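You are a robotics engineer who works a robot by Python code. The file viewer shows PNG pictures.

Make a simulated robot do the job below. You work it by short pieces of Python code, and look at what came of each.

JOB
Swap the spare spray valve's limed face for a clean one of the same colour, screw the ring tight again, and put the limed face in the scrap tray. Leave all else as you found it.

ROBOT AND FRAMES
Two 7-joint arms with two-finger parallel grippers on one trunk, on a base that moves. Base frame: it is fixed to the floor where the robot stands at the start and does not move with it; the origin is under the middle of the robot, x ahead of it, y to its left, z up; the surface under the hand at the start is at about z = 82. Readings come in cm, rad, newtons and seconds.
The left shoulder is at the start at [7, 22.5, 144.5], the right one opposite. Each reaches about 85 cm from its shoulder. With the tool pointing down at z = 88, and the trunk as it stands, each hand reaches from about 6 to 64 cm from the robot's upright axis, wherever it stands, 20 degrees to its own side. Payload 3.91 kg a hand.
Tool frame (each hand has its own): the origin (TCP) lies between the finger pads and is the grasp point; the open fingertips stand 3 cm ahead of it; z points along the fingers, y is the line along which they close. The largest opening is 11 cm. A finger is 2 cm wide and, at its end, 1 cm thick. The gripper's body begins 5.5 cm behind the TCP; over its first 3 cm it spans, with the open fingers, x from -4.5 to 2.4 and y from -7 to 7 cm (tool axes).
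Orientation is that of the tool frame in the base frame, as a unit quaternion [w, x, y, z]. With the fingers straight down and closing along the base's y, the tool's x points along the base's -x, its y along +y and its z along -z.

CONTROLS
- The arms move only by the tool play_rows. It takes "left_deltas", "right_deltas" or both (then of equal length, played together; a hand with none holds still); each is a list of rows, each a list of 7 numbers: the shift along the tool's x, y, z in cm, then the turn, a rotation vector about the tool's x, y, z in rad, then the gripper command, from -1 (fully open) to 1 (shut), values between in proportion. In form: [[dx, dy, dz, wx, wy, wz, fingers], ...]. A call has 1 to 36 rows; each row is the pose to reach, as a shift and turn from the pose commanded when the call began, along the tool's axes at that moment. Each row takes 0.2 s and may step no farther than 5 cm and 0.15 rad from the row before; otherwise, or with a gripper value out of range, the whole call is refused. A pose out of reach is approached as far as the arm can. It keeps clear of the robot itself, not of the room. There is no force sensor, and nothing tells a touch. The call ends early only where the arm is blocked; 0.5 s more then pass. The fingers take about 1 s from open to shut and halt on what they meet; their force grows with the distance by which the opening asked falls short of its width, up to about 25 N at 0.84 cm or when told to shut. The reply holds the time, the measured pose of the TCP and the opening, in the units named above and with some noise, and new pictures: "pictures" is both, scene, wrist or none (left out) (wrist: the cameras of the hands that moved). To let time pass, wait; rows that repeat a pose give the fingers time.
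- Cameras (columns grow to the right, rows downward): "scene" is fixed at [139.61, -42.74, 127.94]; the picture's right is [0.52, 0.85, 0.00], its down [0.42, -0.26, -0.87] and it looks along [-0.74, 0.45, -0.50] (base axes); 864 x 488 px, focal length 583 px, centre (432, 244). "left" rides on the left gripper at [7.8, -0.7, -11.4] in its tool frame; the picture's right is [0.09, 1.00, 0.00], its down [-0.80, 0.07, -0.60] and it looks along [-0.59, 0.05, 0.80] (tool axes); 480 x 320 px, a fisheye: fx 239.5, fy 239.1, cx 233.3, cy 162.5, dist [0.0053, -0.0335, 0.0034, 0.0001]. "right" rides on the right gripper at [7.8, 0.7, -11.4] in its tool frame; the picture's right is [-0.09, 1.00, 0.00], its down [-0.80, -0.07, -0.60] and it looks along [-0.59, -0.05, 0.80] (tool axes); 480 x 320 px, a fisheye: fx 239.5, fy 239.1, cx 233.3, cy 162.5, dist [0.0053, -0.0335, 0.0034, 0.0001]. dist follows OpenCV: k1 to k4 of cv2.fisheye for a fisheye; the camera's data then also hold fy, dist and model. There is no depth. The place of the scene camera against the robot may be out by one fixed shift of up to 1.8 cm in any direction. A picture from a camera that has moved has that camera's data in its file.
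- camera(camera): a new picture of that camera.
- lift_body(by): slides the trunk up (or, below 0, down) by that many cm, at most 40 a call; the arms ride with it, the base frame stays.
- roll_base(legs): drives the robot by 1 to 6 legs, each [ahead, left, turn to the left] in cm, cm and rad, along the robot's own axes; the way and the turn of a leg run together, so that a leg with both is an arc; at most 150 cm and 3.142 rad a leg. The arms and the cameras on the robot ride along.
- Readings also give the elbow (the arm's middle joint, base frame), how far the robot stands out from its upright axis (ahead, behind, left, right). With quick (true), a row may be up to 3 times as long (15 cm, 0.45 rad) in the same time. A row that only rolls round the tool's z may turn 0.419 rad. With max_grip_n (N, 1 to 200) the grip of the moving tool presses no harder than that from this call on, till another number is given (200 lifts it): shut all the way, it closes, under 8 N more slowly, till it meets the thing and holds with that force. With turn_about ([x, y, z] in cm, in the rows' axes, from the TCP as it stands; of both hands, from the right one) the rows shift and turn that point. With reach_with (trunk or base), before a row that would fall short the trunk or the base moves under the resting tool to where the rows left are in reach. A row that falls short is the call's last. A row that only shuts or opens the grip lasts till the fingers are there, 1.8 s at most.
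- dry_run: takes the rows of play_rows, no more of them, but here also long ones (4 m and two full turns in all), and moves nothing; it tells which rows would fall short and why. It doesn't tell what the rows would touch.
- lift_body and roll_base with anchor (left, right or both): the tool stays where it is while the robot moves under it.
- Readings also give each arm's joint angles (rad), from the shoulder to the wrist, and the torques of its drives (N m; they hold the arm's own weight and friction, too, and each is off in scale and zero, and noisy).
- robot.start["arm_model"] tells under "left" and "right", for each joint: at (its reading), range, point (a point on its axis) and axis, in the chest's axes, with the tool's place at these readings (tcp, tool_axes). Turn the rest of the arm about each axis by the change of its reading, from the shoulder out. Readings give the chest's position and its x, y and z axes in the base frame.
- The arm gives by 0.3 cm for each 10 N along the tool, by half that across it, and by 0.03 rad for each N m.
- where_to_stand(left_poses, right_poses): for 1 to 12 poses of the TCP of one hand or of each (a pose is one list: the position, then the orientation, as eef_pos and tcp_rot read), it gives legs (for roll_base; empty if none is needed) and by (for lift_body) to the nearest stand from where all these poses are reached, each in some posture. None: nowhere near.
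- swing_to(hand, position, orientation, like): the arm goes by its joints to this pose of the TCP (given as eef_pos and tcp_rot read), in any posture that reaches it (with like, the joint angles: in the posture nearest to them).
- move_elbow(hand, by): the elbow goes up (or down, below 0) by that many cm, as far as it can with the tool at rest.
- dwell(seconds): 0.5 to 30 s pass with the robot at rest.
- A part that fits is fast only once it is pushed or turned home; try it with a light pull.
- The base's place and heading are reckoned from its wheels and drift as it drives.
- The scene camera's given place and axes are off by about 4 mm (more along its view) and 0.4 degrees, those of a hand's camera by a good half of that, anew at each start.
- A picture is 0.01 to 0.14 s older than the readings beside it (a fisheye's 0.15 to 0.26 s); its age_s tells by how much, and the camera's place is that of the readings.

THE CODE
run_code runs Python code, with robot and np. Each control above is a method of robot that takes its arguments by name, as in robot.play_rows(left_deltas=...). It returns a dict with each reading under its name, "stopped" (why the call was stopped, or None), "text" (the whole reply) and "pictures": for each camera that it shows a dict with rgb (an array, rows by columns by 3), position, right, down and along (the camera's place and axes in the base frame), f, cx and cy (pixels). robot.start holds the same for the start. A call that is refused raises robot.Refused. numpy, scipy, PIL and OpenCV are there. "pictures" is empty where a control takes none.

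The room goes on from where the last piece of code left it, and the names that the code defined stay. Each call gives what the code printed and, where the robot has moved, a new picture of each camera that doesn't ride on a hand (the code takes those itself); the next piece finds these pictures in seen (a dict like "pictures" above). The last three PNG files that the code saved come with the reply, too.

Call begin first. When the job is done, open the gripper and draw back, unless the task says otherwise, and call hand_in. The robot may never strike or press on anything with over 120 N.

Request:
begin()

```text
The code runs in /workdir/runs/start0.
clock: 0.0
left_eef_pos: [36.2, 10.02, 104.66]
left_tcp_rot: [-0.001, 0.0, 1.0, 0.0]
left_grip_width: 11.02
left_joint angles: [-0.19, -0.005, -0.321, 2.059, -0.209, -1.887, 0.513]
left_joint torques: [4.62, -2.79, -0.14, 8.0, -0.13, -0.08, -0.07]
left_elbow: [3.33, 21.9, 114.85]
right_eef_pos: [40.52, -17.9, 97.45]
right_tcp_rot: [-0.001, 0.001, 1.0, 0.0]
right_grip_width: 11.0
right_joint angles: [-0.141, 0.023, -0.143, 1.824, 0.017, -1.679, 0.129]
right_joint torques: [4.42, -1.61, 0.95, 12.11, 0.1, -0.15, -0.12]
right_elbow: [4.81, -22.96, 114.66]
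trunk travel left (down, up): [-94.0, 0.0]
robot x, y, heading: [-0.37, 0.29, -0.002]
stands out: [45.1, 26.5, 28.3, 28.3]
chest position: [0.43, 0.01, 144.45]
chest axes: [[1.0, 0.0, -0.0023], [0.0, 1.0, 0.0002], [0.0023, -0.0002, 1.0]]
at 0 s; pictures: scene
```

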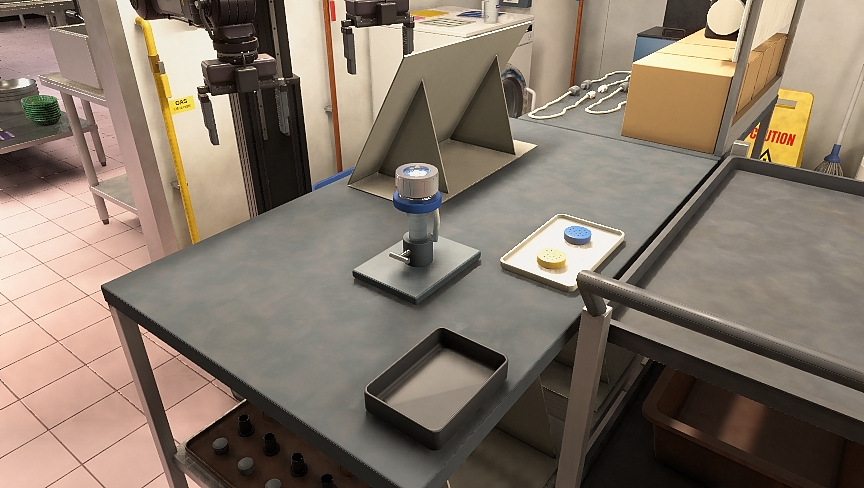

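```python
from PIL import Image
import json
print(robot.start.keys())
print(robot.start['arm_model'])
def save(p,name,scale=1,crop=None):
    im=Image.fromarray(p['rgb'])
    if crop: im=im.crop(crop)
    if scale!=1: im=im.resize((int(im.width*scale),int(im.height*scale)),Image.LANCZOS)
    im.save(name)
s=robot.start['pictures']['scene']
print({k:v for k,v in s.items() if k!='rgb'})
save(s,'s.png',4,(330,130,650,330))
l=robot.camera(camera='left')['pictures']['left']
r=robot.camera(camera='right')['pictures']['right']
print({k:v for k,v in l.items() if k!='rgb'})
save(l,'l.png',2);save(r,'r.png',2)
```

```text
dict_keys(['stopped', 'text', 'clock', 'left_eef_pos', 'left_tcp_rot', 'left_grip_width', 'left_joint angles', 'left_joint torques', 'left_elbow', 'right_eef_pos', 'right_tcp_rot', 'right_grip_width', 'right_joint angles', 'right_joint torques', 'right_elbow', 'trunk travel left (down, up)', 'robot x, y, heading', 'stands out', 'chest position', 'chest axes', 'pictures', 'arm_model'])
{'left': {'at': [-0.19024, -0.00436, -0.32132, 2.06001, -0.20874, -1.88583, 0.51382], 'range': [[-1.15192, 2.96706], [-0.40143, 2.56563], [-2.56563, 2.56563], [0.03491, 2.51327], [-1.46608, 1.46608], [-2.00713, 2.00713], [-3.00197, 3.00197]], 'point': [[6.67, 15.53, 0.03], [6.67, 22.53, 0.03], [4.99, 22.49, -8.81], [2.93, 21.76, -29.79], [29.43, 13.57, -22.96], [35.63, 10.07, -20.61], [35.65, 10.07, -26.11]], 'axis': [[0.0, -1.0, 0.0002], [0.9824, 0.0, -0.1868], [0.1868, 0.0047, 0.9824], [-0.3095, -0.9488, 0.0633], [-0.2733, 0.1526, 0.9498], [-0.4915, -0.8709, -0.0015], [-0.0036, 0.0002, 1.0]], 'slides': [False, False, False, False, False, False, False], 'tcp': [35.7, 10.06, -39.61], 'tool_axes': [[-1.0, -0.0001, -0.0036], [-0.0001, 1.0, -0.0002], [0.0036, -0.0002, -1.0]]}, 'right':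 {'at': [-0.14172, 0.02269, -0.14329, 1.82422, 0.01693, -1.67953, 0.12846], 'range': [[-1.15192, 2.96706], [-0.40143, 2.56563], [-2.56563, 2.56563], [0.03491, 2.51327], [-1.46608, 1.46608], [-2.00713, 2.00713], [-3.00197, 3.00197]], 'point': [[6.67, -15.47, 0.04], [6.67, -22.47, 0.04], [5.42, -22.67, -8.87], [4.46, -22.87, -29.94], [32.7, -18.74, -28.74], [40.1, -17.78, -27.9], [40.12, -17.78, -33.4]], 'axis': [[0.0, -1.0, 0.0002], [-0.9903, 0.0, 0.1389], [-0.1389, -0.0228, -0.99], [0.1446, -0.9895, 0.0025], [0.1112, 0.0137, -0.9937], [0.1279, -0.9918, 0.0006], [0.0036, -0.0002, -1.0]], 'slides': [False, False, False, False, False, False, False], 'tcp': [40.16, -17.79, -46.9], 'tool_axes': [[-1.0, 0.0001, -0.0036], [0.0001, 1.0, -0.0002], [0.0036, -0.0002, -1.0]]}}
{'position': array([139.61, -42.74, 127.94]), 'right': array([0.5211, 0.8535, 0.    ]), 'down': array([ 0.423 , -0.2583, -0.8686]), 'along': array([-0.7413,  0.4526, -0.4956]), 'f': 583.3, 'cx': 432.0, 'cy': 244.0, 'age_s': 0.078}
{'position': array([ 28.41,   9.15, 116.17]), 'right': array([-8.89e-02,  9.96e-01, -5.00e-04]), 'down': array([0.8016, 0.0719, 0.5935]), 'along': array([ 0.5911,  0.0524, -0.8048]), 'f': 239.5, 'cx': 233.3, 'cy': 162.5, 'fy': 239.1, 'dist': array([ 0.0053, -0.0335,  0.0034,  0.0001]), 'model': 'fisheye', 'age_s': 0.242}
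at 0 s; pictures: s.png, l.png, r.png
```

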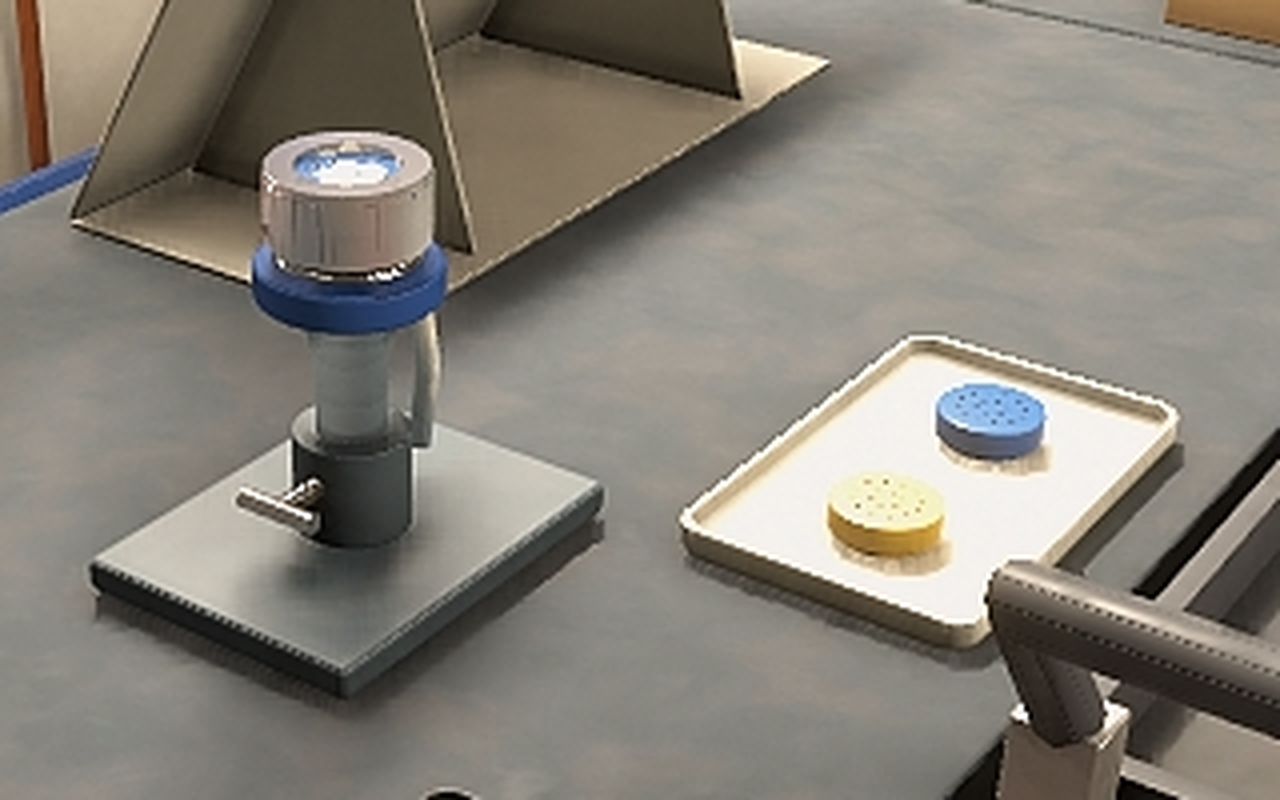

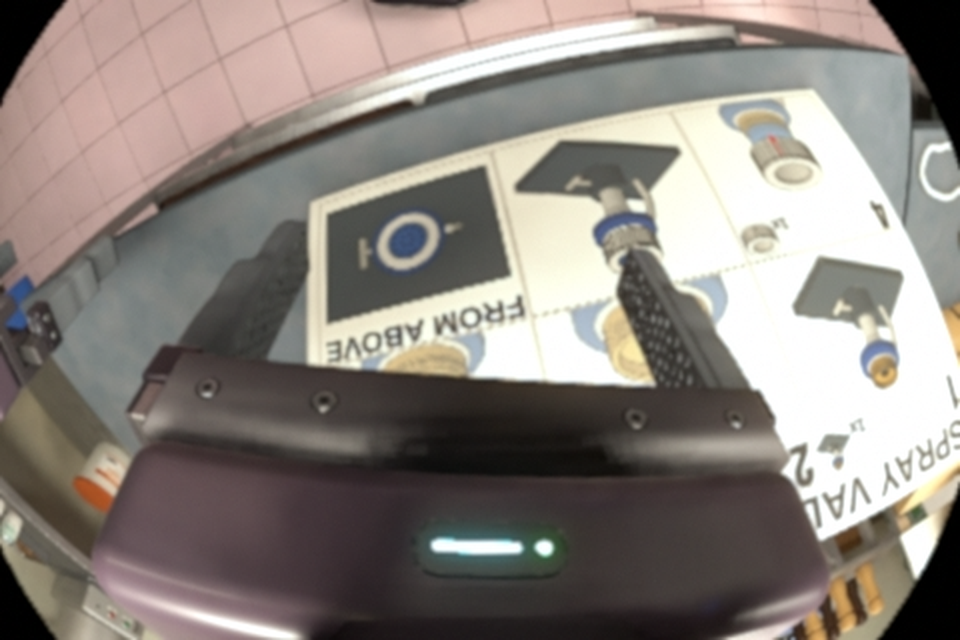

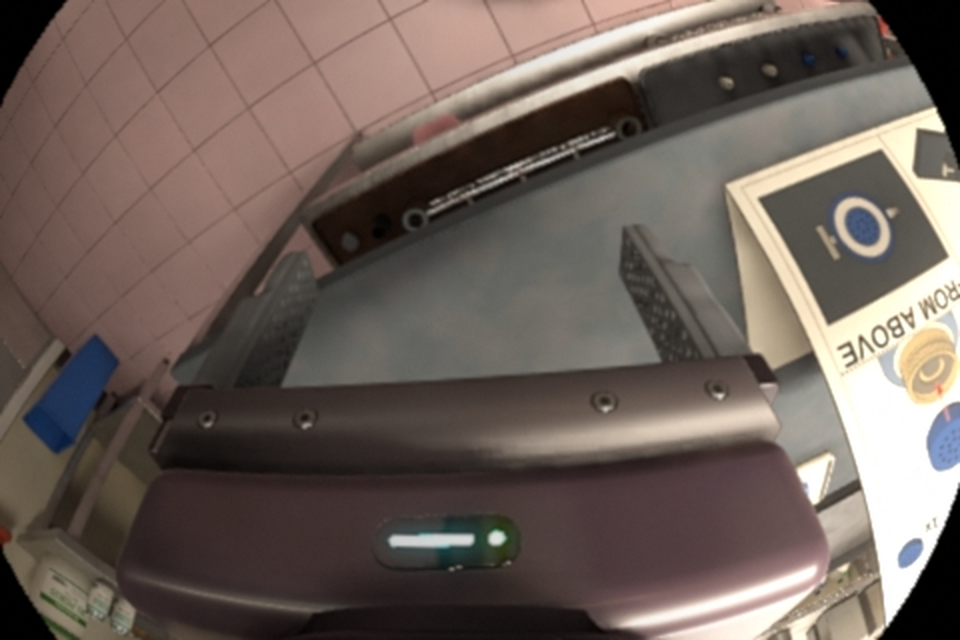

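```python
import cv2
from scipy.spatial.transform import Rotation as Rot
np.set_printoptions(precision=2,suppress=True,linewidth=150)
def ray(p,u,v):
    if p.get('model')=='fisheye':
        K=np.array([[p['f'],0,p['cx']],[0,p['fy'],p['cy']],[0,0,1.]])
        xd=(u-p['cx'])/p['f']; yd=(v-p['cy'])/p['fy']
        td=np.hypot(xd,yd); k=p['dist']; t=td
        for i in range(30):
            f=t*(1+k[0]*t**2+k[1]*t**4+k[2]*t**6+k[3]*t**8)-td
            df=1+3*k[0]*t**2+5*k[1]*t**4+7*k[2]*t**6+9*k[3]*t**8
            t-=f/df
        d=np.array([np.sin(t)*xd/max(td,1e-9),np.sin(t)*yd/max(td,1e-9),np.cos(t)])
    else:
        d=np.array([(u-p['cx'])/p['f'],(v-p['cy'])/p['f'],1.])
    w=d[0]*p['right']+d[1]*p['down']+d[2]*p['along']
    return np.array(p['position']),w/np.linalg.norm(w)
def onz(p,u,v,z):
    o,d=ray(p,u,v); return o+d*(z-o[2])/d[2]
def proj(p,X):
    X=np.atleast_2d(np.array(X,float))-p['position']
    c=np.stack([X@p['right'],X@p['down'],X@p['along']],1)
    if p.get('model')=='fisheye':
        r=np.hypot(c[:,0],c[:,1]); t=np.arctan2(r,c[:,2]);k=p['dist']
        td=t*(1+k[0]*t**2+k[1]*t**4+k[2]*t**6+k[3]*t**8)
        return np.stack([p['cx']+p['f']*td*c[:,0]/r,p['cy']+p['fy']*td*c[:,1]/r],1)
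    return np.stack([p['cx']+p['f']*c[:,0]/c[:,2],p['cy']+p['f']*c[:,1]/c[:,2]],1)
def tri(obs):
    A=np.zeros((3,3));b=np.zeros(3)
    for p,u,v in obs:
        o,d=ray(p,u,v);M=np.eye(3)-np.outer(d,d);A+=M;b+=M@o
    return np.linalg.solve(A,b)
for n,(u,v,z) in dict(baseL=(353,272,83.3),baseF=(416,298,83.3),baseR=(481,252,83.3),blue=(577,231,84),yel=(551,255,84),
  scrap1=(366,388,86),scrap2=(437,435,86),scrap3=(508,361,86),scrap4=(440,327,86),tab1=(102,286,82),tab2=(440,485,82),sheet1=(348,185,82),sheet2=(537,146,82),sheet3=(440,203,82),
  tray1=(501,261,83),tray2=(572,288,83),tray3=(625,232,83),tray4=(560,214,83)).items():
    print(n,onz(s,u,v,z))
for z in (90,92,94,96,98,100,102): print(z,onz(s,417,171,z))
```

```text
baseL [ 73.84 -15.77  83.3 ]
baseF [ 84.09 -11.33  83.3 ]
baseR [78.77  3.06 83.3 ]
blue [82.3  19.13 84.  ]
yel [85.8  10.63 84.  ]
scrap1 [ 98.51 -25.48  86.  ]
scrap2 [107.44 -22.56  86.  ]
scrap3 [102.76 -10.68  86.  ]
scrap4 [ 93.96 -13.78  86.  ]
tab1 [ 56.84 -46.76  82.  ]
tab2 [109.54 -23.51  82.  ]
sheet1 [42.81 -2.65 82.  ]
sheet2 [45.2  42.61 82.  ]
sheet3 [58.85  8.27 82.  ]
tray1 [82.04  4.37 83.  ]
tray2 [92.81  8.35 83.  ]
tray3 [85.28 26.9  83.  ]
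tray4 [74.96 22.36 83.  ]
90 [60.41  2.66 90.  ]
92 [64.59  0.27 92.  ]
94 [68.76 -2.13 94.  ]
96 [72.94 -4.52 96.  ]
98 [77.11 -6.91 98.  ]
100 [ 81.29  -9.31 100.  ]
102 [ 85.46 -11.7  102.  ]
at 0 s; pictures: none, as the robot has not moved
```

```python
def q2R(q): return Rot.from_quat([q[1],q[2],q[3],q[0]]).as_matrix()
def R2q(R):
    q=Rot.from_matrix(R).as_quat(); return [float(q[3]),float(q[0]),float(q[1]),float(q[2])]
ST={'r':robot.start}
GR={'left':-1.0,'right':-1.0}
def upd(r):
    ST['r']=r
    if r.get('stopped'): print('STOPPED:',r['stopped'])
    return r
def pose(h):
    r=ST['r']; return np.array(r[h+'_eef_pos'],float),q2R(r[h+'_tcp_rot'])
def show(h=None):
    r=ST['r']
    for hh in ([h] if h else ['left','right']):
        p,R=pose(hh)
        print(hh,'p',p,'z',R[:,2],'y',R[:,1],'w',r[hh+'_grip_width'],'q',np.array(r[hh+'_joint angles']),'elb',r[hh+'_elbow'])
    print('base',r['robot x, y, heading'],'chest',r['chest position'],'t',r['clock'])
def Rz(a): return Rot.from_rotvec([0,0,a]).as_matrix()
def Rtool(yaw=0,tilt=0,roll=0):
    # tool down; tilt>0 leans the fingers toward heading yaw; roll about tool z (deg)
    R0=np.array([[-1,0,0],[0,1,0],[0,0,-1.]])
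    return Rz(np.radians(yaw))@Rot.from_rotvec([0,-np.radians(tilt),0]).as_matrix()@R0@Rz(np.radians(roll))
def mkrows(p0,R0,wps,g,step=2.5,astep=0.12):
    rows=[];pp,RR=p0,R0
    for (p1,R1) in wps:
        p1=np.array(p1,float)
        rv=Rot.from_matrix(RR.T@R1).as_rotvec()
        n=int(max(1,np.ceil(np.linalg.norm(p1-pp)/step),np.ceil(np.linalg.norm(rv)/astep)))
        for i in range(1,n+1):
            p=pp+(p1-pp)*i/n; R=RR@Rot.from_rotvec(rv*i/n).as_matrix()
            rows.append(list(map(float,list(R0.T@(p-p0))+list(Rot.from_matrix(R0.T@R).as_rotvec())+[g])))
        pp,RR=p1,R1
    return rows
def dry(h,wps):
    p0,R0=pose(h)
    rows=mkrows(p0,R0,wps,GR[h],step=8,astep=0.3)
    r=robot.dry_run(**{h+'_deltas':rows}); return r['text']
def cam(h):
    r=upd(robot.camera(camera=h)); return r['pictures'][h]
print(Rtool(22,45))
print(dry('left',[((30,10,115),Rtool(0,0)),((30,10,115),Rtool(22,0,-90)),((32,11,112),Rtool(22,30,-170))]))
print(dry('left',[((30,10,115),Rtool(0,0)),((30,10,115),Rtool(22,0,90)),((32,11,112),Rtool(22,30,170))]))
print(dry('left',[((30,10,110),Rtool(0,0)),((32,10,110),Rtool(22,35))]))
for (u,v) in [(404,57),(531,22)]:
    for z in (100,103,106,109): print(onz(s,u,v,z))
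print(tri([(s,348,185),(r,727/2,187/2),(l,310/2,200/2)]))
```

```text
[[-0.66 -0.37  0.66]
 [-0.26  0.93  0.26]
 [-0.71  0.   -0.71]]
left hand would fall short: row 1, 2, 3, 4, 5, 6, 7, 8, 9, 10, 12, 13, 14 (row 1: the arm would meet the robot's body; short by 2.6 cm and 0.0 rad; another posture of the arm reaches the last pose; with reach_with the robot looks for a place from which the rows are in reach)
left hand would fall short: row 1, 2, 3, 4, 5, 6, 7, 8, 9, 10, 11 (row 1: the arm would meet the robot's body; short by 2.6 cm and 0.0 rad; another posture of the arm reaches the last pose; with reach_with the robot looks for a place from which the rows are in reach)
left hand would fall short: row 2 (row 2: the arm would meet the robot's body; short by 0.9 cm and 0.0 rad; another posture of the arm reaches the last pose; with reach_with the robot looks for a place from which the rows are in reach)
[ 23.55  20.88 100.  ]
[ 36.02  14.05 103.  ]
[ 48.48   7.22 106.  ]
[ 60.94   0.39 109.  ]
[  1.81  75.06 100.  ]
[ 16.61  62.42 103.  ]
[ 31.4   49.77 106.  ]
[ 46.2   37.12 109.  ]
[42.55 -1.97 82.11]
at 0 s; pictures: scene
```

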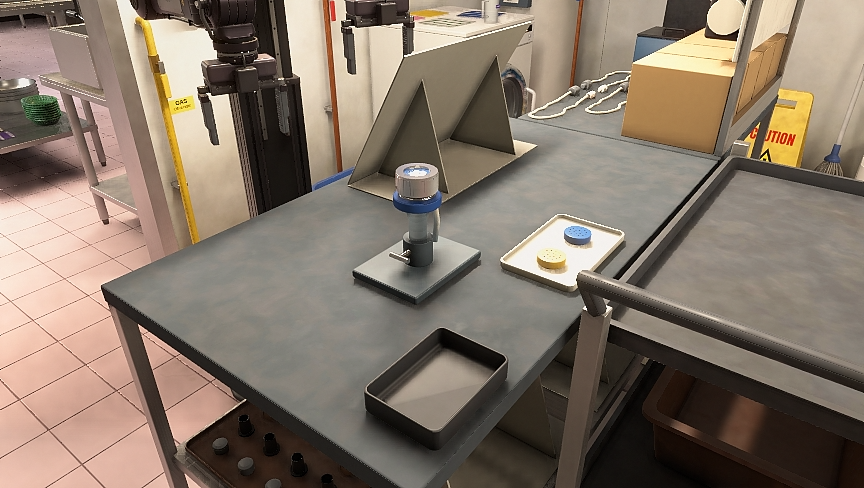

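```python
CMD={}
def sync(h=None):
    for hh in ([h] if h else ['left','right']): CMD[hh]=pose(hh)
sync()
def go(h,wps,g=None,step=2.5,astep=0.12,hold=0,**kw):
    if g is not None: GR[h]=g
    p0,R0=CMD[h]
    rows=mkrows(p0,R0,wps,GR[h],step,astep)
    rows+= [rows[-1]]*hold
    assert len(rows)<=36,len(rows)
    r=upd(robot.play_rows(**{h+'_deltas':rows},**kw))
    CMD[h]=(np.array(wps[-1][0],float),wps[-1][1])
    p,R=pose(h)
    e=np.linalg.norm(p-CMD[h][0]); ea=np.linalg.norm(Rot.from_matrix(R.T@CMD[h][1]).as_rotvec())
    if e>0.6 or ea>0.04 or r.get('stopped'):
        print('DEV',p-CMD[h][0],ea); print(r['text'][:900]); sync(h)
    return r
wp=[((37,18,110),Rtool(22,0)),((36,22,110),Rtool(22,30))]
print(dry('left',wp))
wp2=[((37,18,110),Rtool(22,0)),((37,22,108),Rtool(22,40))]
print(dry('left',wp2))
```

```text
left hand would fall short: row 2 (row 2: joint 6 at its end (1 is at the shoulder); short by 1.7 cm and 0.07 rad; another posture of the arm reaches the last pose; with reach_with the robot looks for a place from which the rows are in reach)
left hand would fall short: row 2 (row 2: joint 6 at its end (1 is at the shoulder); short by 1.7 cm and 0.07 rad; another posture of the arm reaches the last pose; with reach_with the robot looks for a place from which the rows are in reach)
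at 0 s; pictures: scene
```

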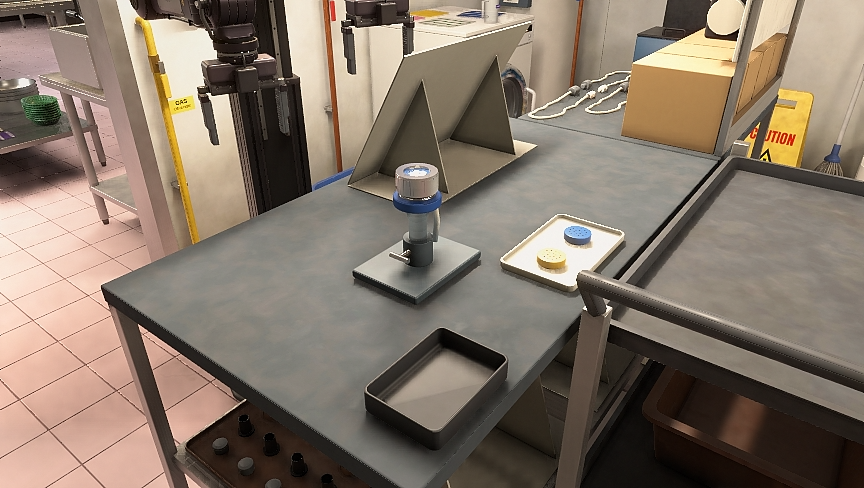

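```python
wp=[((38,18,109),Rtool(15,25)),((37,21,109),Rtool(22,42))]
t=dry('left',wp);print(t)
if 'fall short' not in t:
    go('left',wp); show('left')
    robot.dwell(seconds=0.5)
    l1=cam('left')
    Image.fromarray(l1['rgb'][::-1,::-1]).resize((1440,960),Image.LANCZOS).save('l.png')
```

```text
every row is in reach
left p [ 36.87  21.11 108.97] z [ 0.62  0.25 -0.74] y [-0.37  0.93 -0.  ] w 11.02 q [ 0.46  1.15 -1.23  2.39 -0.36 -1.48  2.07] elb [13.84, 49.04, 131.72]
base [-0.37, 0.29, -0.002] chest [0.4, 0.18, 144.48] t 2.8
at 3 s; pictures: scene, l.png
```

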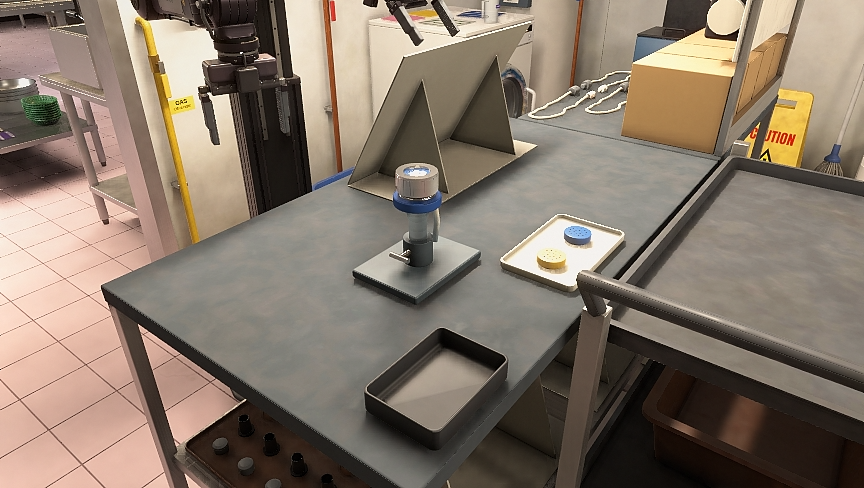

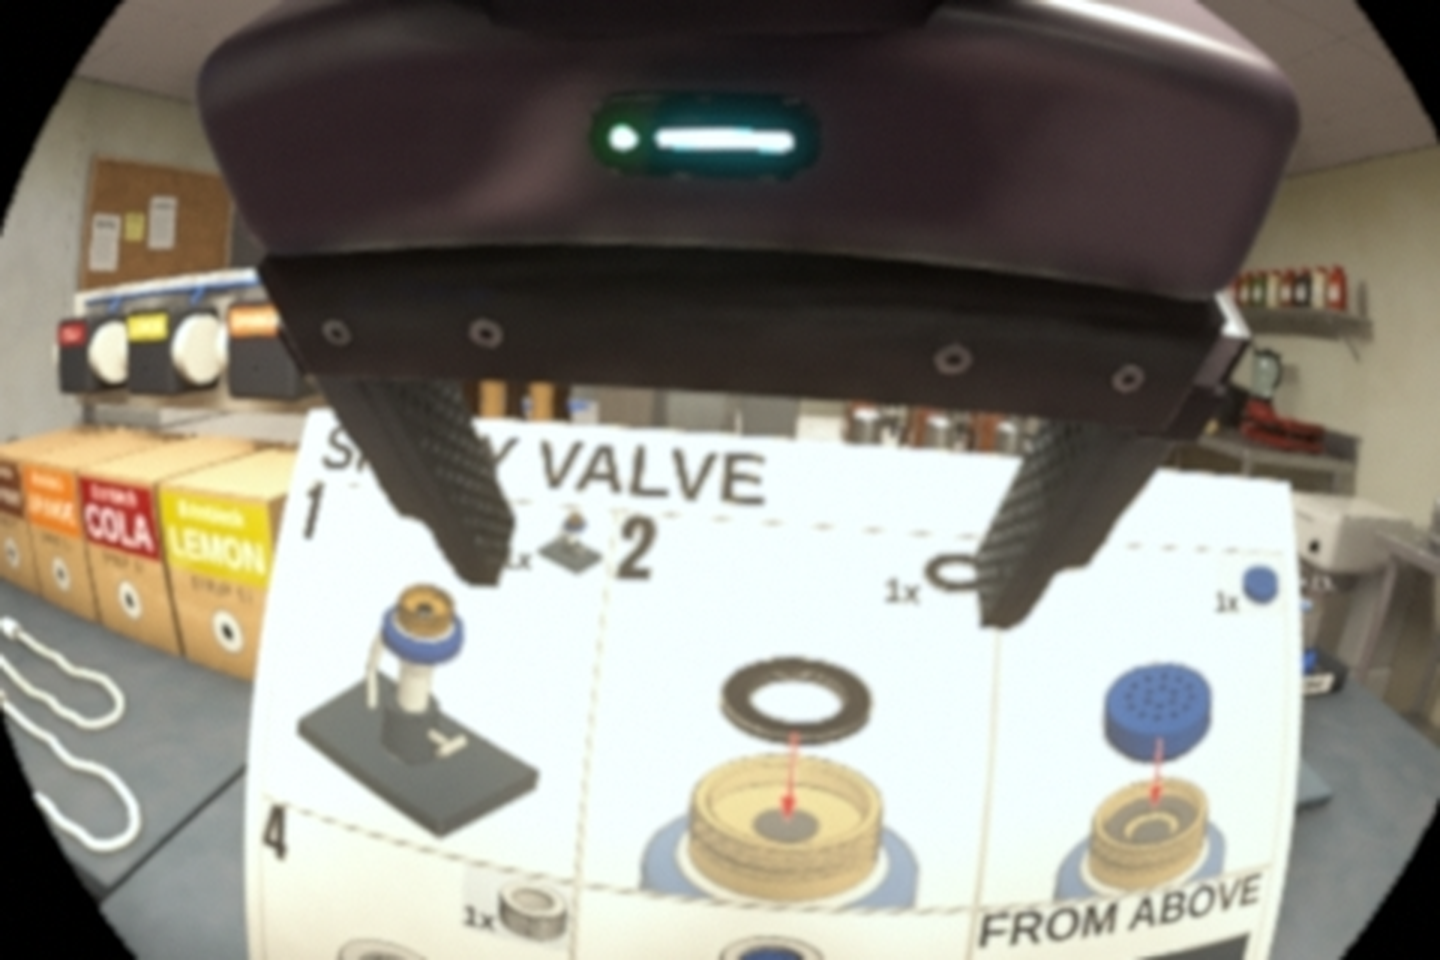

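```python
wp=[((36,21,103),Rtool(22,20))]
t=dry('left',wp);print(t)
if 'fall short' not in t:
    go('left',wp); show('left')
    robot.dwell(seconds=0.5)
    l2=cam('left')
    Image.fromarray(l2['rgb'][::-1,::-1]).resize((1440,960),Image.LANCZOS).save('l.png')
```

```text
Traceback (most recent call last):
  File "code6", line 3, in <module>
    t=dry('left',wp);print(t)
  File "code3", line 38, in dry
    p0,R0=pose(h)
          ~~~~^^^
  File "code3", line 14, in pose
    r=ST['r']; return np.array(r[h+'_eef_pos'],float),q2R(r[h+'_tcp_rot'])
                               ~^^^^^^^^^^^^^^
KeyError: 'left_eef_pos'
at 3 s; pictures: none, as the robot has not moved
```

```python
def upd(r):
    if 'left_eef_pos' in r: ST['r']=r
    if r.get('stopped'): print('STOPPED:',r['stopped'])
    return r
def wait(t=0.5): return upd(robot.dwell(seconds=t))
wait()
wp=[((36,21,103),Rtool(22,20))]
t=dry('left',wp);print(t)
if 'fall short' not in t:
    go('left',wp); show('left')
    wait()
    l2=cam('left')
    Image.fromarray(l2['rgb'][::-1,::-1]).resize((1440,960),Image.LANCZOS).save('l.png')
```

```text
every row is in reach
left p [ 36.    20.99 103.12] z [ 0.32  0.13 -0.94] y [-0.37  0.93 -0.  ] w 11.02 q [-0.42  0.43 -0.23  2.24 -0.21 -1.46  1.03] elb [-2.41, 34.42, 118.74]
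base [-0.37, 0.29, -0.002] chest [0.34, -0.06, 144.61] t 5.9
at 6 s; pictures: scene, l.png
```

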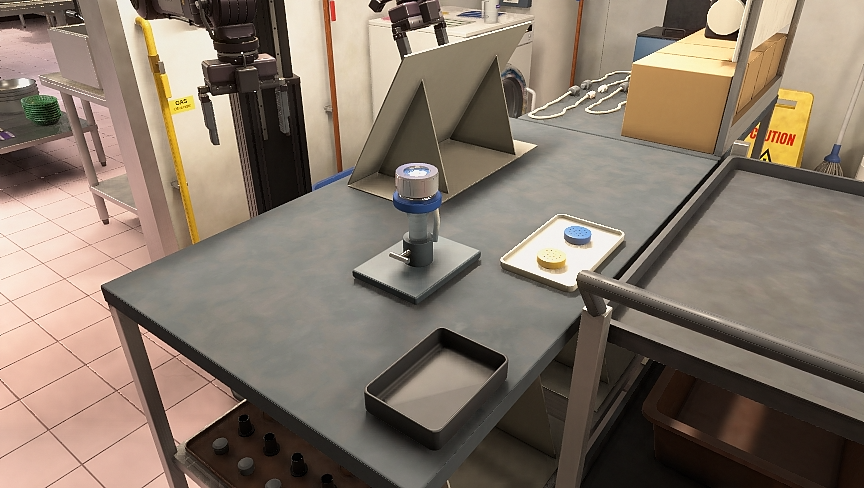

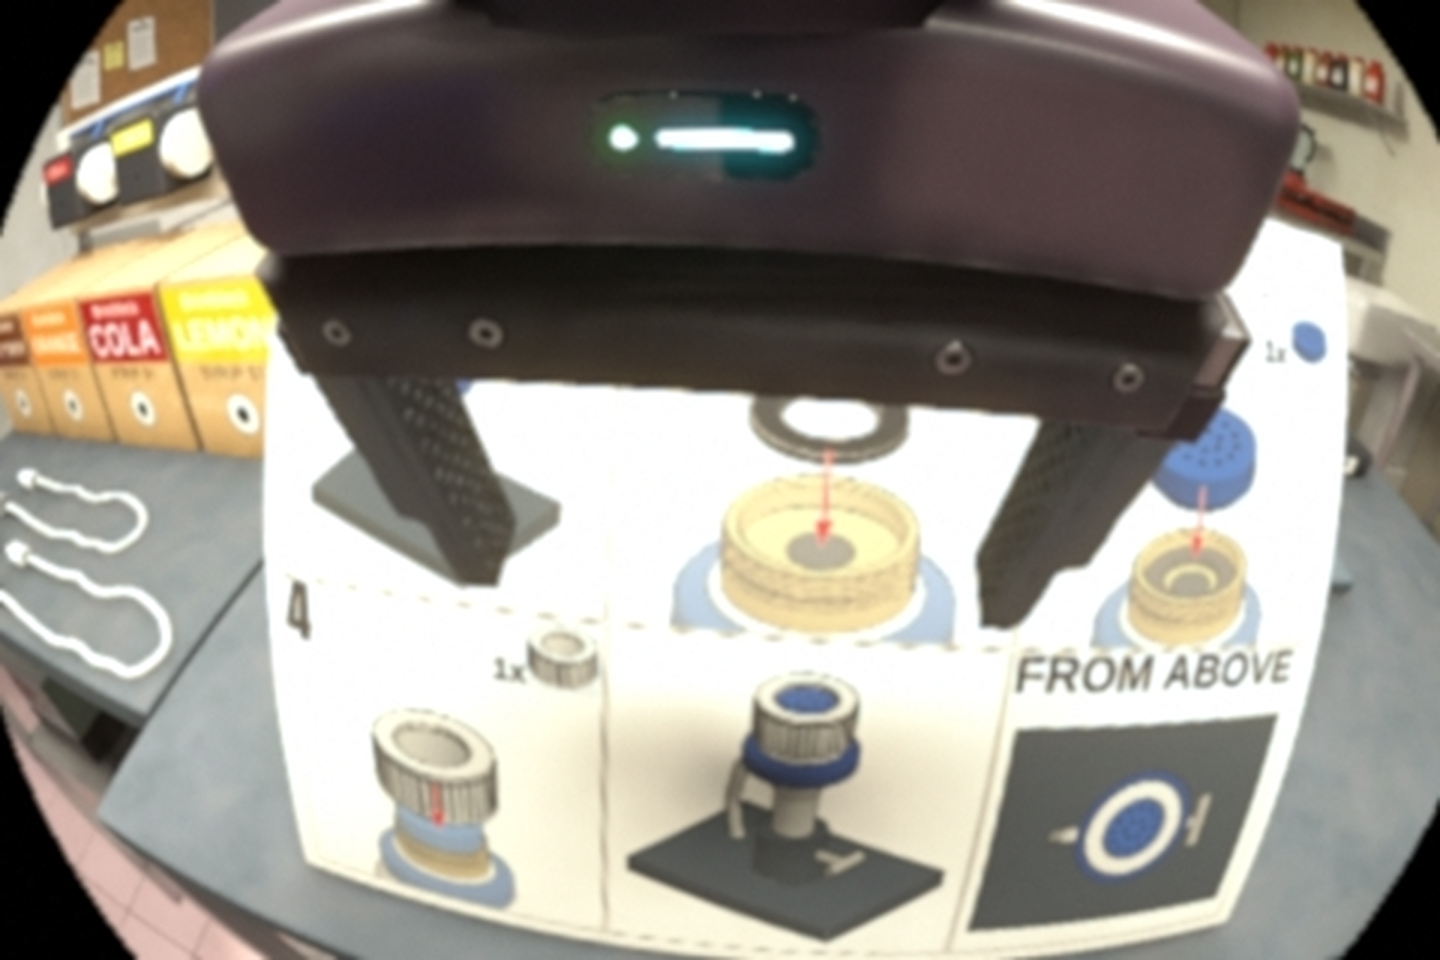

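```python
def P(p,R): return list(map(float,p))+R2q(R)
V=np.array([76.3,-6.4,97.6])
def wts(**k):
    r=robot.where_to_stand(**k); print({a:b for a,b in r.items() if a in('legs','by')}, r['text'][:300])
    return r
lv=[P(V+[0,0,1],Rtool(22,0,a)) for a in (-90,0,90)]+[P(V+[0,0,8],Rtool(22,0,0))]
wts(left_poses=lv)
wts(right_poses=lv)
wts(left_poses=lv,right_poses=lv)
bf=[P((82.3,19.1,86),Rtool(22,0)),P((82.3,19.1,95),Rtool(22,0))]
wts(left_poses=lv+bf)
wts(left_poses=lv+bf,right_poses=lv)
sc=[P((100,-18,86),Rtool(22,0))]
wts(right_poses=lv+sc)
wts(left_poses=lv+sc+bf)
print(onz(s,105,222,0),onz(s,103,165,0),onz(s,185,480,0))
print(onz(l,210,2,0),onz(l,210,2,25),onz(l,210,2,35))
```

```text
{'legs': [[15.0, -22.5, 0.0], [0.0, 0.0, -0.262]], 'by': -10.0} legs: [[15.0, -22.5, 0.0], [0.0, 0.0, -0.262]]
by: -10.0
{'legs': [[7.5, 0.0, 0.0], [0.0, 0.0, 0.524]], 'by': -20.0} legs: [[7.5, 0.0, 0.0], [0.0, 0.0, 0.524]]
by: -20.0
{'legs': None, 'by': None} legs: None
by: None
{'legs': [[7.5, 0.0, 0.0], [0.0, 0.0, -1.047]], 'by': -30.0} legs: [[7.5, 0.0, 0.0], [0.0, 0.0, -1.047]]
by: -30.0
{'legs': None, 'by': None} legs: None
by: None
{'legs': [[15.0, -22.5, 0.0], [0.0, 0.0, 1.047]], 'by': -40.0} legs: [[15.0, -22.5, 0.0], [0.0, 0.0, 1.047]]
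by: -40.0
{'legs': [[22.5, -37.5, 0.0], [0.0, 0.0, -0.524]], 'by': -30.0} legs: [[22.5, -37.5, 0.0], [0.0, 0.0, -0.524]]
by: -30.0
[-150.47  -47.2     0.  ] [-230.21  -40.65   -0.  ] [ 20.16 -44.75   0.  ]
[24.62 -1.83  0.  ] [25.44  0.53 25.  ] [25.76  1.48 35.  ]
at 6 s; pictures: scene
```

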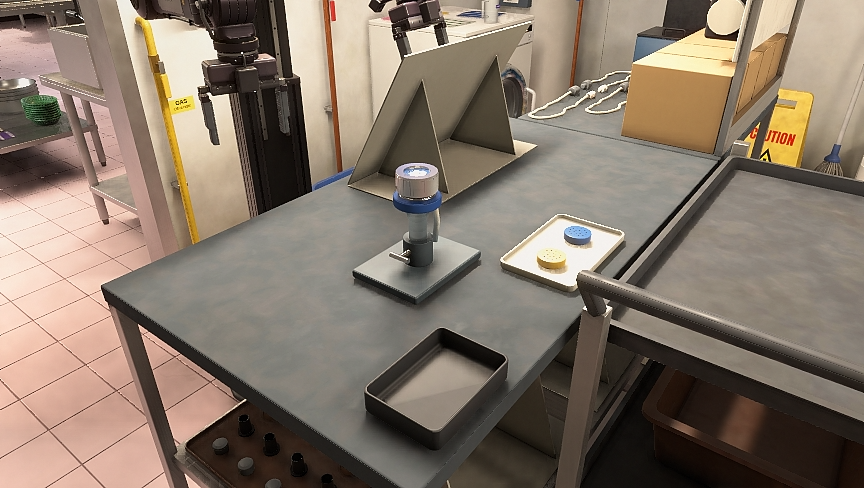

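```python
a=onz(s,102,286,82);b=onz(s,300,197,82);c=onz(s,440,485,82)
print(a,b,np.degrees(np.arctan2(*(b-a)[1::-1])),np.degrees(np.arctan2(*(c-a)[1::-1])))
TH=np.radians(23.0)
Nn=np.array([np.cos(TH),np.sin(TH),0]);Tt=np.array([-np.sin(TH),np.cos(TH),0])
d=-50*Tt
r=upd(robot.roll_base(legs=[[float(d[0]),float(d[1]),0],[0,0,float(TH)]]))
sync();show();print(r['stands out'])
wait()
l=cam('left');rr=cam('right');save(l,'l.png',2);save(rr,'r.png',2)
```

```text
[ 56.84 -46.76  82.  ] [ 43.19 -12.49  82.  ] 111.71369561504267 23.80353577830944
left p [ 44.02 -13.02 103.21] z [ 0.25  0.24 -0.94] y [-0.71  0.71 -0.  ] w 11.02 q [-0.42  0.43 -0.23  2.24 -0.21 -1.46  1.03] elb [3.5, -15.38, 118.71]
right p [ 63.45 -46.82  97.49] z [-0. -0. -1.] y [-0.39  0.92 -0.  ] w 11.0 q [-0.14  0.02 -0.14  1.82  0.02 -1.68  0.13] elb [32.68, -65.3, 114.62]
base [19.38, -46.41, 0.4] chest [19.36, -46.03, 144.58] t 10.4
[45.1, 26.5, 41.6, 28.1]
at 11 s; pictures: scene, l.png, r.png
```

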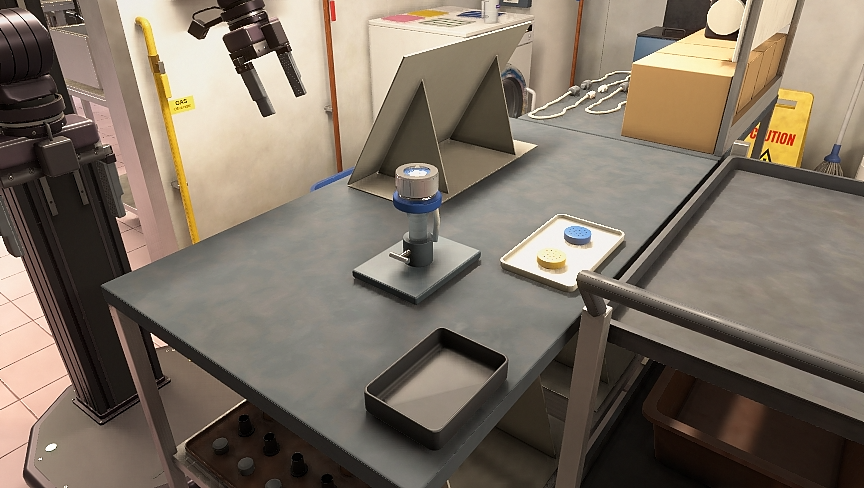

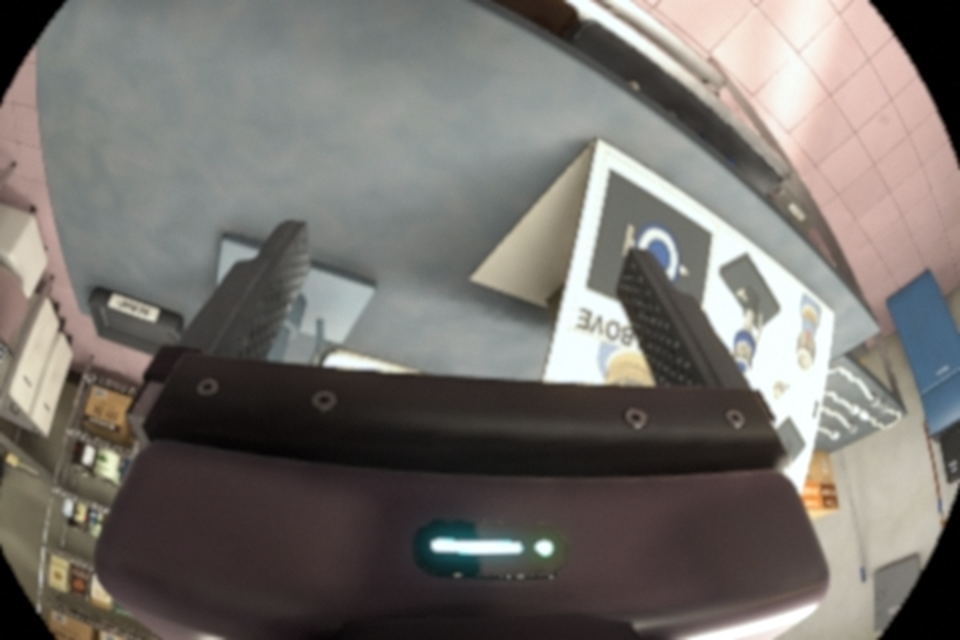

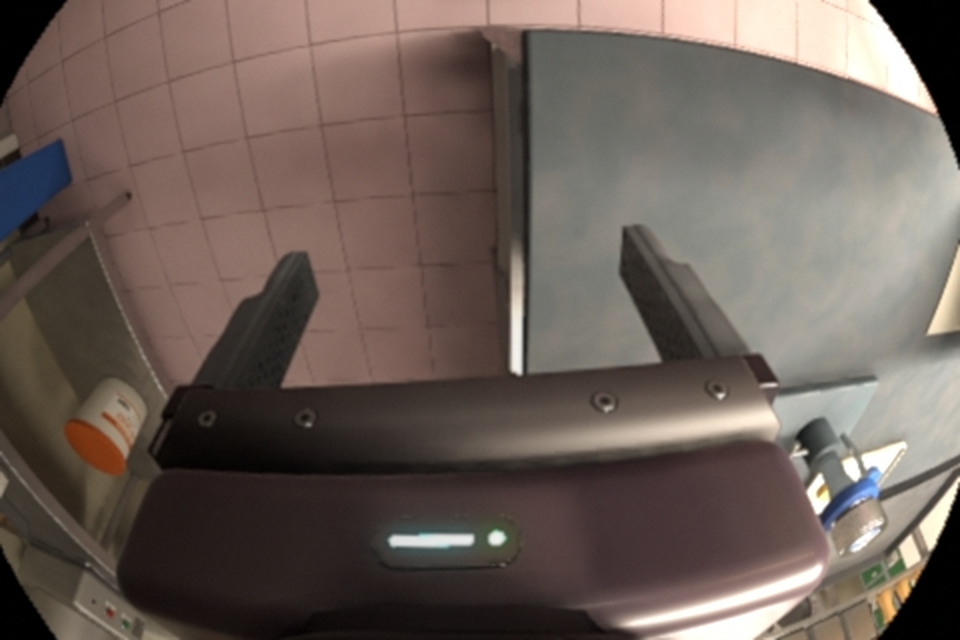

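```python
def nt(p): return np.array([p@Nn,p@Tt,p[2]])
def W(n,t,z): return n*Nn+t*Tt+np.array([0,0,z])
for uv in [(527,31),(700,42),(880,92),(527,360)]: print(nt(onz(rr,uv[0]/2,uv[1]/2,82)))
print('base',nt(np.array([19.38,-46.41,0])))
print('V',nt(V),'sheet',nt(onz(l,598/2,140/2,82)),nt(onz(l,471/2,278/2,82)))
AM=robot.start['arm_model']
def fk(h,q,chest=None,full=False):
    m=AM[h];T=np.eye(4);pts=[]
    for i in range(7):
        pt=np.array(m['point'][i]);pts.append((T@np.r_[pt,1])[:3])
        ax=np.array(m['axis'][i]);ax=ax/np.linalg.norm(ax)
        Ri=Rot.from_rotvec(ax*(q[i]-m['at'][i])).as_matrix()
        Ti=np.eye(4);Ti[:3,:3]=Ri;Ti[:3,3]=pt-Ri@pt;T=T@Ti
    p=(T@np.r_[m['tcp'],1])[:3];R=T[:3,:3]@np.array(m['tool_axes']).T
    if chest is None: chest=(np.array(ST['r']['chest position']),np.array(ST['r']['chest axes']).T)
    c,C=chest
    if full: return c+C@p,C@R,np.array([c+C@x for x in pts])
    return c+C@p,C@R
for h in ('left','right'):
    print(fk(h,ST['r'][h+'_joint angles']),pose(h))
```

```text
[ 33.02 -64.13  82.  ]
[ 33.22 -54.01  82.  ]
[ 33.93 -37.64  82.  ]
[ 55.66 -64.86  82.  ]
base [ -0.29 -50.29   0.  ]
V [ 67.73 -35.7   97.6 ] sheet [ 38.77 -17.76  82.  ] [ 57.69 -18.51  82.  ]
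(array([ 43.78, -13.  , 103.24]), array([[-0.67, -0.7 ,  0.25],
       [-0.66,  0.71,  0.24],
       [-0.35, -0.  , -0.94]])) (array([ 44.02, -13.02, 103.13]), array([[-0.67, -0.71,  0.24],
       [-0.66,  0.71,  0.24],
       [-0.34, -0.  , -0.94]]))
(array([ 63.22, -46.9 ,  97.44]), array([[-0.92, -0.39, -0.  ],
       [-0.39,  0.92, -0.  ],
       [ 0.  , -0.  , -1.  ]])) (array([ 63.56, -46.86,  97.45]), array([[-0.92, -0.39, -0.  ],
       [-0.39,  0.92, -0.  ],
       [ 0.  ,  0.  , -1.  ]]))
at 11 s; pictures: none, as the robot has not moved
```

```python
r=upd(robot.roll_base(legs=[[4.0,0,0]]));sync();show()
from scipy.optimize import least_squares
def ik(h,p,R,q0,chest=None,wq=0.02):
    rg=np.array(AM[h]['range']);q0=np.clip(np.array(q0,float),rg[:,0]+1e-3,rg[:,1]-1e-3)
    def f(q):
        pp,RR=fk(h,q,chest)
        return np.r_[pp-p,30*Rot.from_matrix(RR@R.T).as_rotvec(),wq*(q-q0)]
    s_=least_squares(f,q0,bounds=(rg[:,0],rg[:,1]))
    return s_.x,np.linalg.norm(s_.fun[:6])
c0=np.array(ST['r']['chest position']);C0=np.array(ST['r']['chest axes']).T
for dz in (0,-10,-15,-20,-25):
    for zz in (98,108):
        q,e=ik('left',np.r_[V[:2],zz],Rtool(23),robot.start['left_joint angles'],(c0+[0,0,dz],C0))
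        print(dz,zz,q,round(e,2),nt(fk('left',q,(c0+[0,0,dz],C0),True)[2][3]))
```

```text
left p [ 47.91 -11.37 103.19] z [ 0.24  0.24 -0.94] y [-0.71  0.71  0.  ] w 11.02 q [-0.42  0.43 -0.23  2.24 -0.21 -1.46  1.03] elb [7.05, -13.89, 118.41]
right p [ 67.27 -45.15  97.41] z [-0. -0. -1.] y [-0.39  0.92 -0.  ] w 11.0 q [-0.14  0.02 -0.14  1.82  0.02 -1.68  0.13] elb [36.42, -64.08, 114.57]
base [22.34, -44.87, 0.398] chest [23.24, -44.56, 144.58] t 12.5
0 98 [ 0.78 -0.07 -0.11  0.64 -0.16 -1.41  0.29] 0.0 [ 33.03 -30.07 124.62]
0 108 [ 0.74 -0.09 -0.06  0.97 -0.19 -1.71  0.3 ] 0.0 [ 32.3 -30.5 123.9]
-10 98 [ 0.74 -0.09 -0.06  0.97 -0.19 -1.71  0.3 ] 0.0 [ 32.3 -30.5 113.9]
-10 108 [ 0.82 -0.12 -0.03  1.11 -0.17 -1.95  0.27] 0.0 [ 33.84 -31.34 115.78]
-15 98 [ 0.77 -0.11 -0.04  1.06 -0.18 -1.84  0.28] 0.0 [ 32.88 -30.93 109.58]
-15 108 [ 0.9  -0.11 -0.09  1.12  0.   -2.01  0.14] 0.99 [ 35.25 -31.07 112.61]
-20 98 [ 0.82 -0.12 -0.03  1.11 -0.17 -1.95  0.27] 0.0 [ 33.84 -31.34 105.78]
-20 108 [ 1.03 -0.12 -0.07  1.02  0.   -2.01  0.14] 3.34 [ 37.15 -31.34 110.83]
-25 98 [ 0.9  -0.11 -0.09  1.12  0.   -2.01  0.14] 0.99 [ 35.25 -31.07 102.61]
-25 108 [ 1.22 -0.13 -0.05  0.81  0.   -2.01  0.14] 5.14 [ 39.3  -31.65 111.32]
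at 12 s; pictures: scene
```

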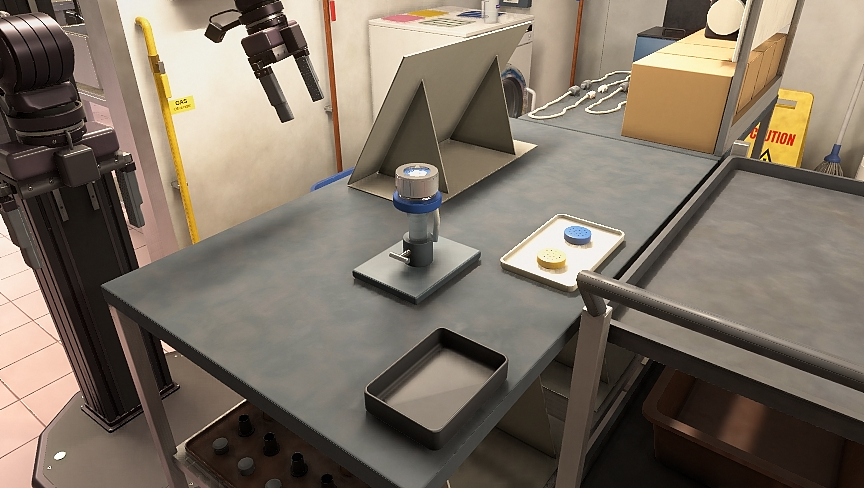

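```python
wp=[(W(48,-33,108),Rtool(23,10)),(W(62,-35.7,107),Rtool(23,5))]
t=dry('left',wp);print(t)
if 'fall short' not in t:
    go('left',wp)
    r=upd(robot.lift_body(by=-6,anchor='both'));sync();show()
    wait()
    A1=cam('left')
    go('left',[(W(67.7,-35.7,104),Rtool(23,0))]);wait()
    A2=cam('left');show('left')
    save(A1,'a1.png',3);save(A2,'a2.png',3)
```

```text
left hand would fall short: row 2, 3 (row 2: the arm would meet the robot's body; short by 1.1 cm and 0.035 rad; another posture of the arm reaches the last pose; with reach_with the robot looks for a place from which the rows are in reach)
at 12 s; pictures: scene
```

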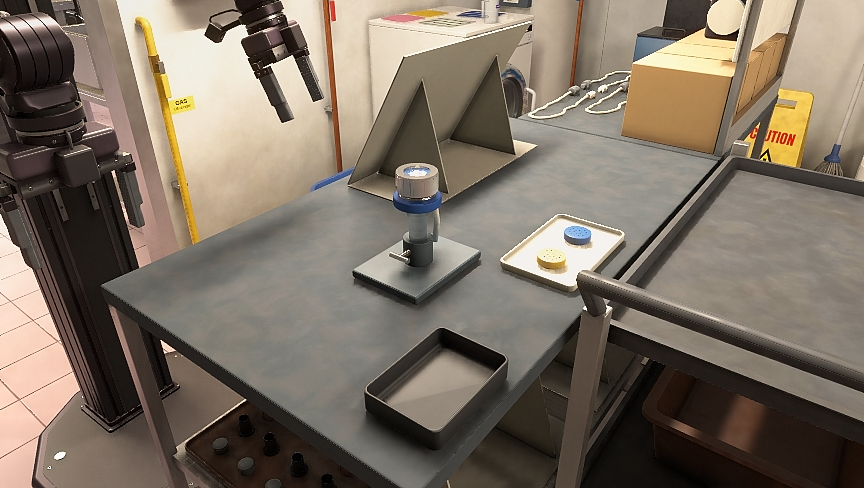

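```python
for wp in ([(W(48,-33,105),Rtool(23,20)),(W(62,-35.7,105),Rtool(23,15))],
           [(W(48,-33,105),Rtool(23,20)),(W(62,-35.7,105),Rtool(23,15)),(W(67.7,-35.7,104),Rtool(23,0))],
           [(W(48,-33,105),Rtool(23,20)),(W(62,-35.7,105),Rtool(23,15)),(W(67.7,-35.7,99),Rtool(23,0))]):
    print(dry('left',wp))
```

```text
every row is in reach
every row is in reach
every row is in reach
at 12 s; pictures: scene
```

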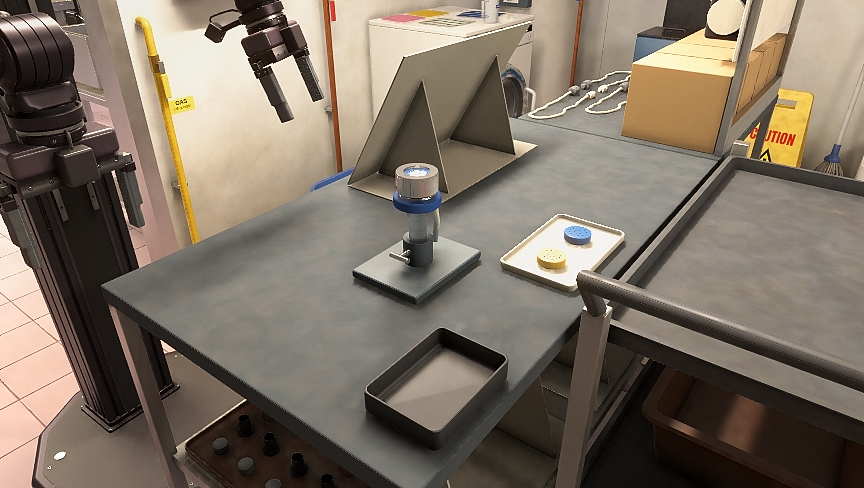

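```python
def rot180(p,name,scale=3,crop=None):
    im=Image.fromarray(p['rgb'])
    if crop: im=im.crop(crop)
    im=im.resize((int(im.width*scale),int(im.height*scale)),Image.BICUBIC); im.save(name)
go('left',[(W(48,-33,105),Rtool(23,20)),(W(62,-35.7,105),Rtool(23,15))]);wait()
A1=cam('left')
go('left',[(W(67.7,-35.7,104),Rtool(23,0))]);wait()
A2=cam('left');show('left')
save(A1,'a1.png',3);save(A2,'a2.png',3)
print(proj(A1,V),proj(A2,V))
```

```text
left p [ 75.94  -6.55 103.94] z [ 0.  0. -1.] y [-0.39  0.92 -0.  ] w 11.02 q [ 0.72 -0.07 -0.06  0.9  -0.34 -1.62  0.43] elb [40.88, -15.04, 123.38]
base [22.32, -44.88, 0.398] chest [23.31, -44.58, 144.4] t 17.7
[[230.68 135.79]] [[233.98 109.92]]
at 18 s; pictures: scene, a1.png, a2.png
```

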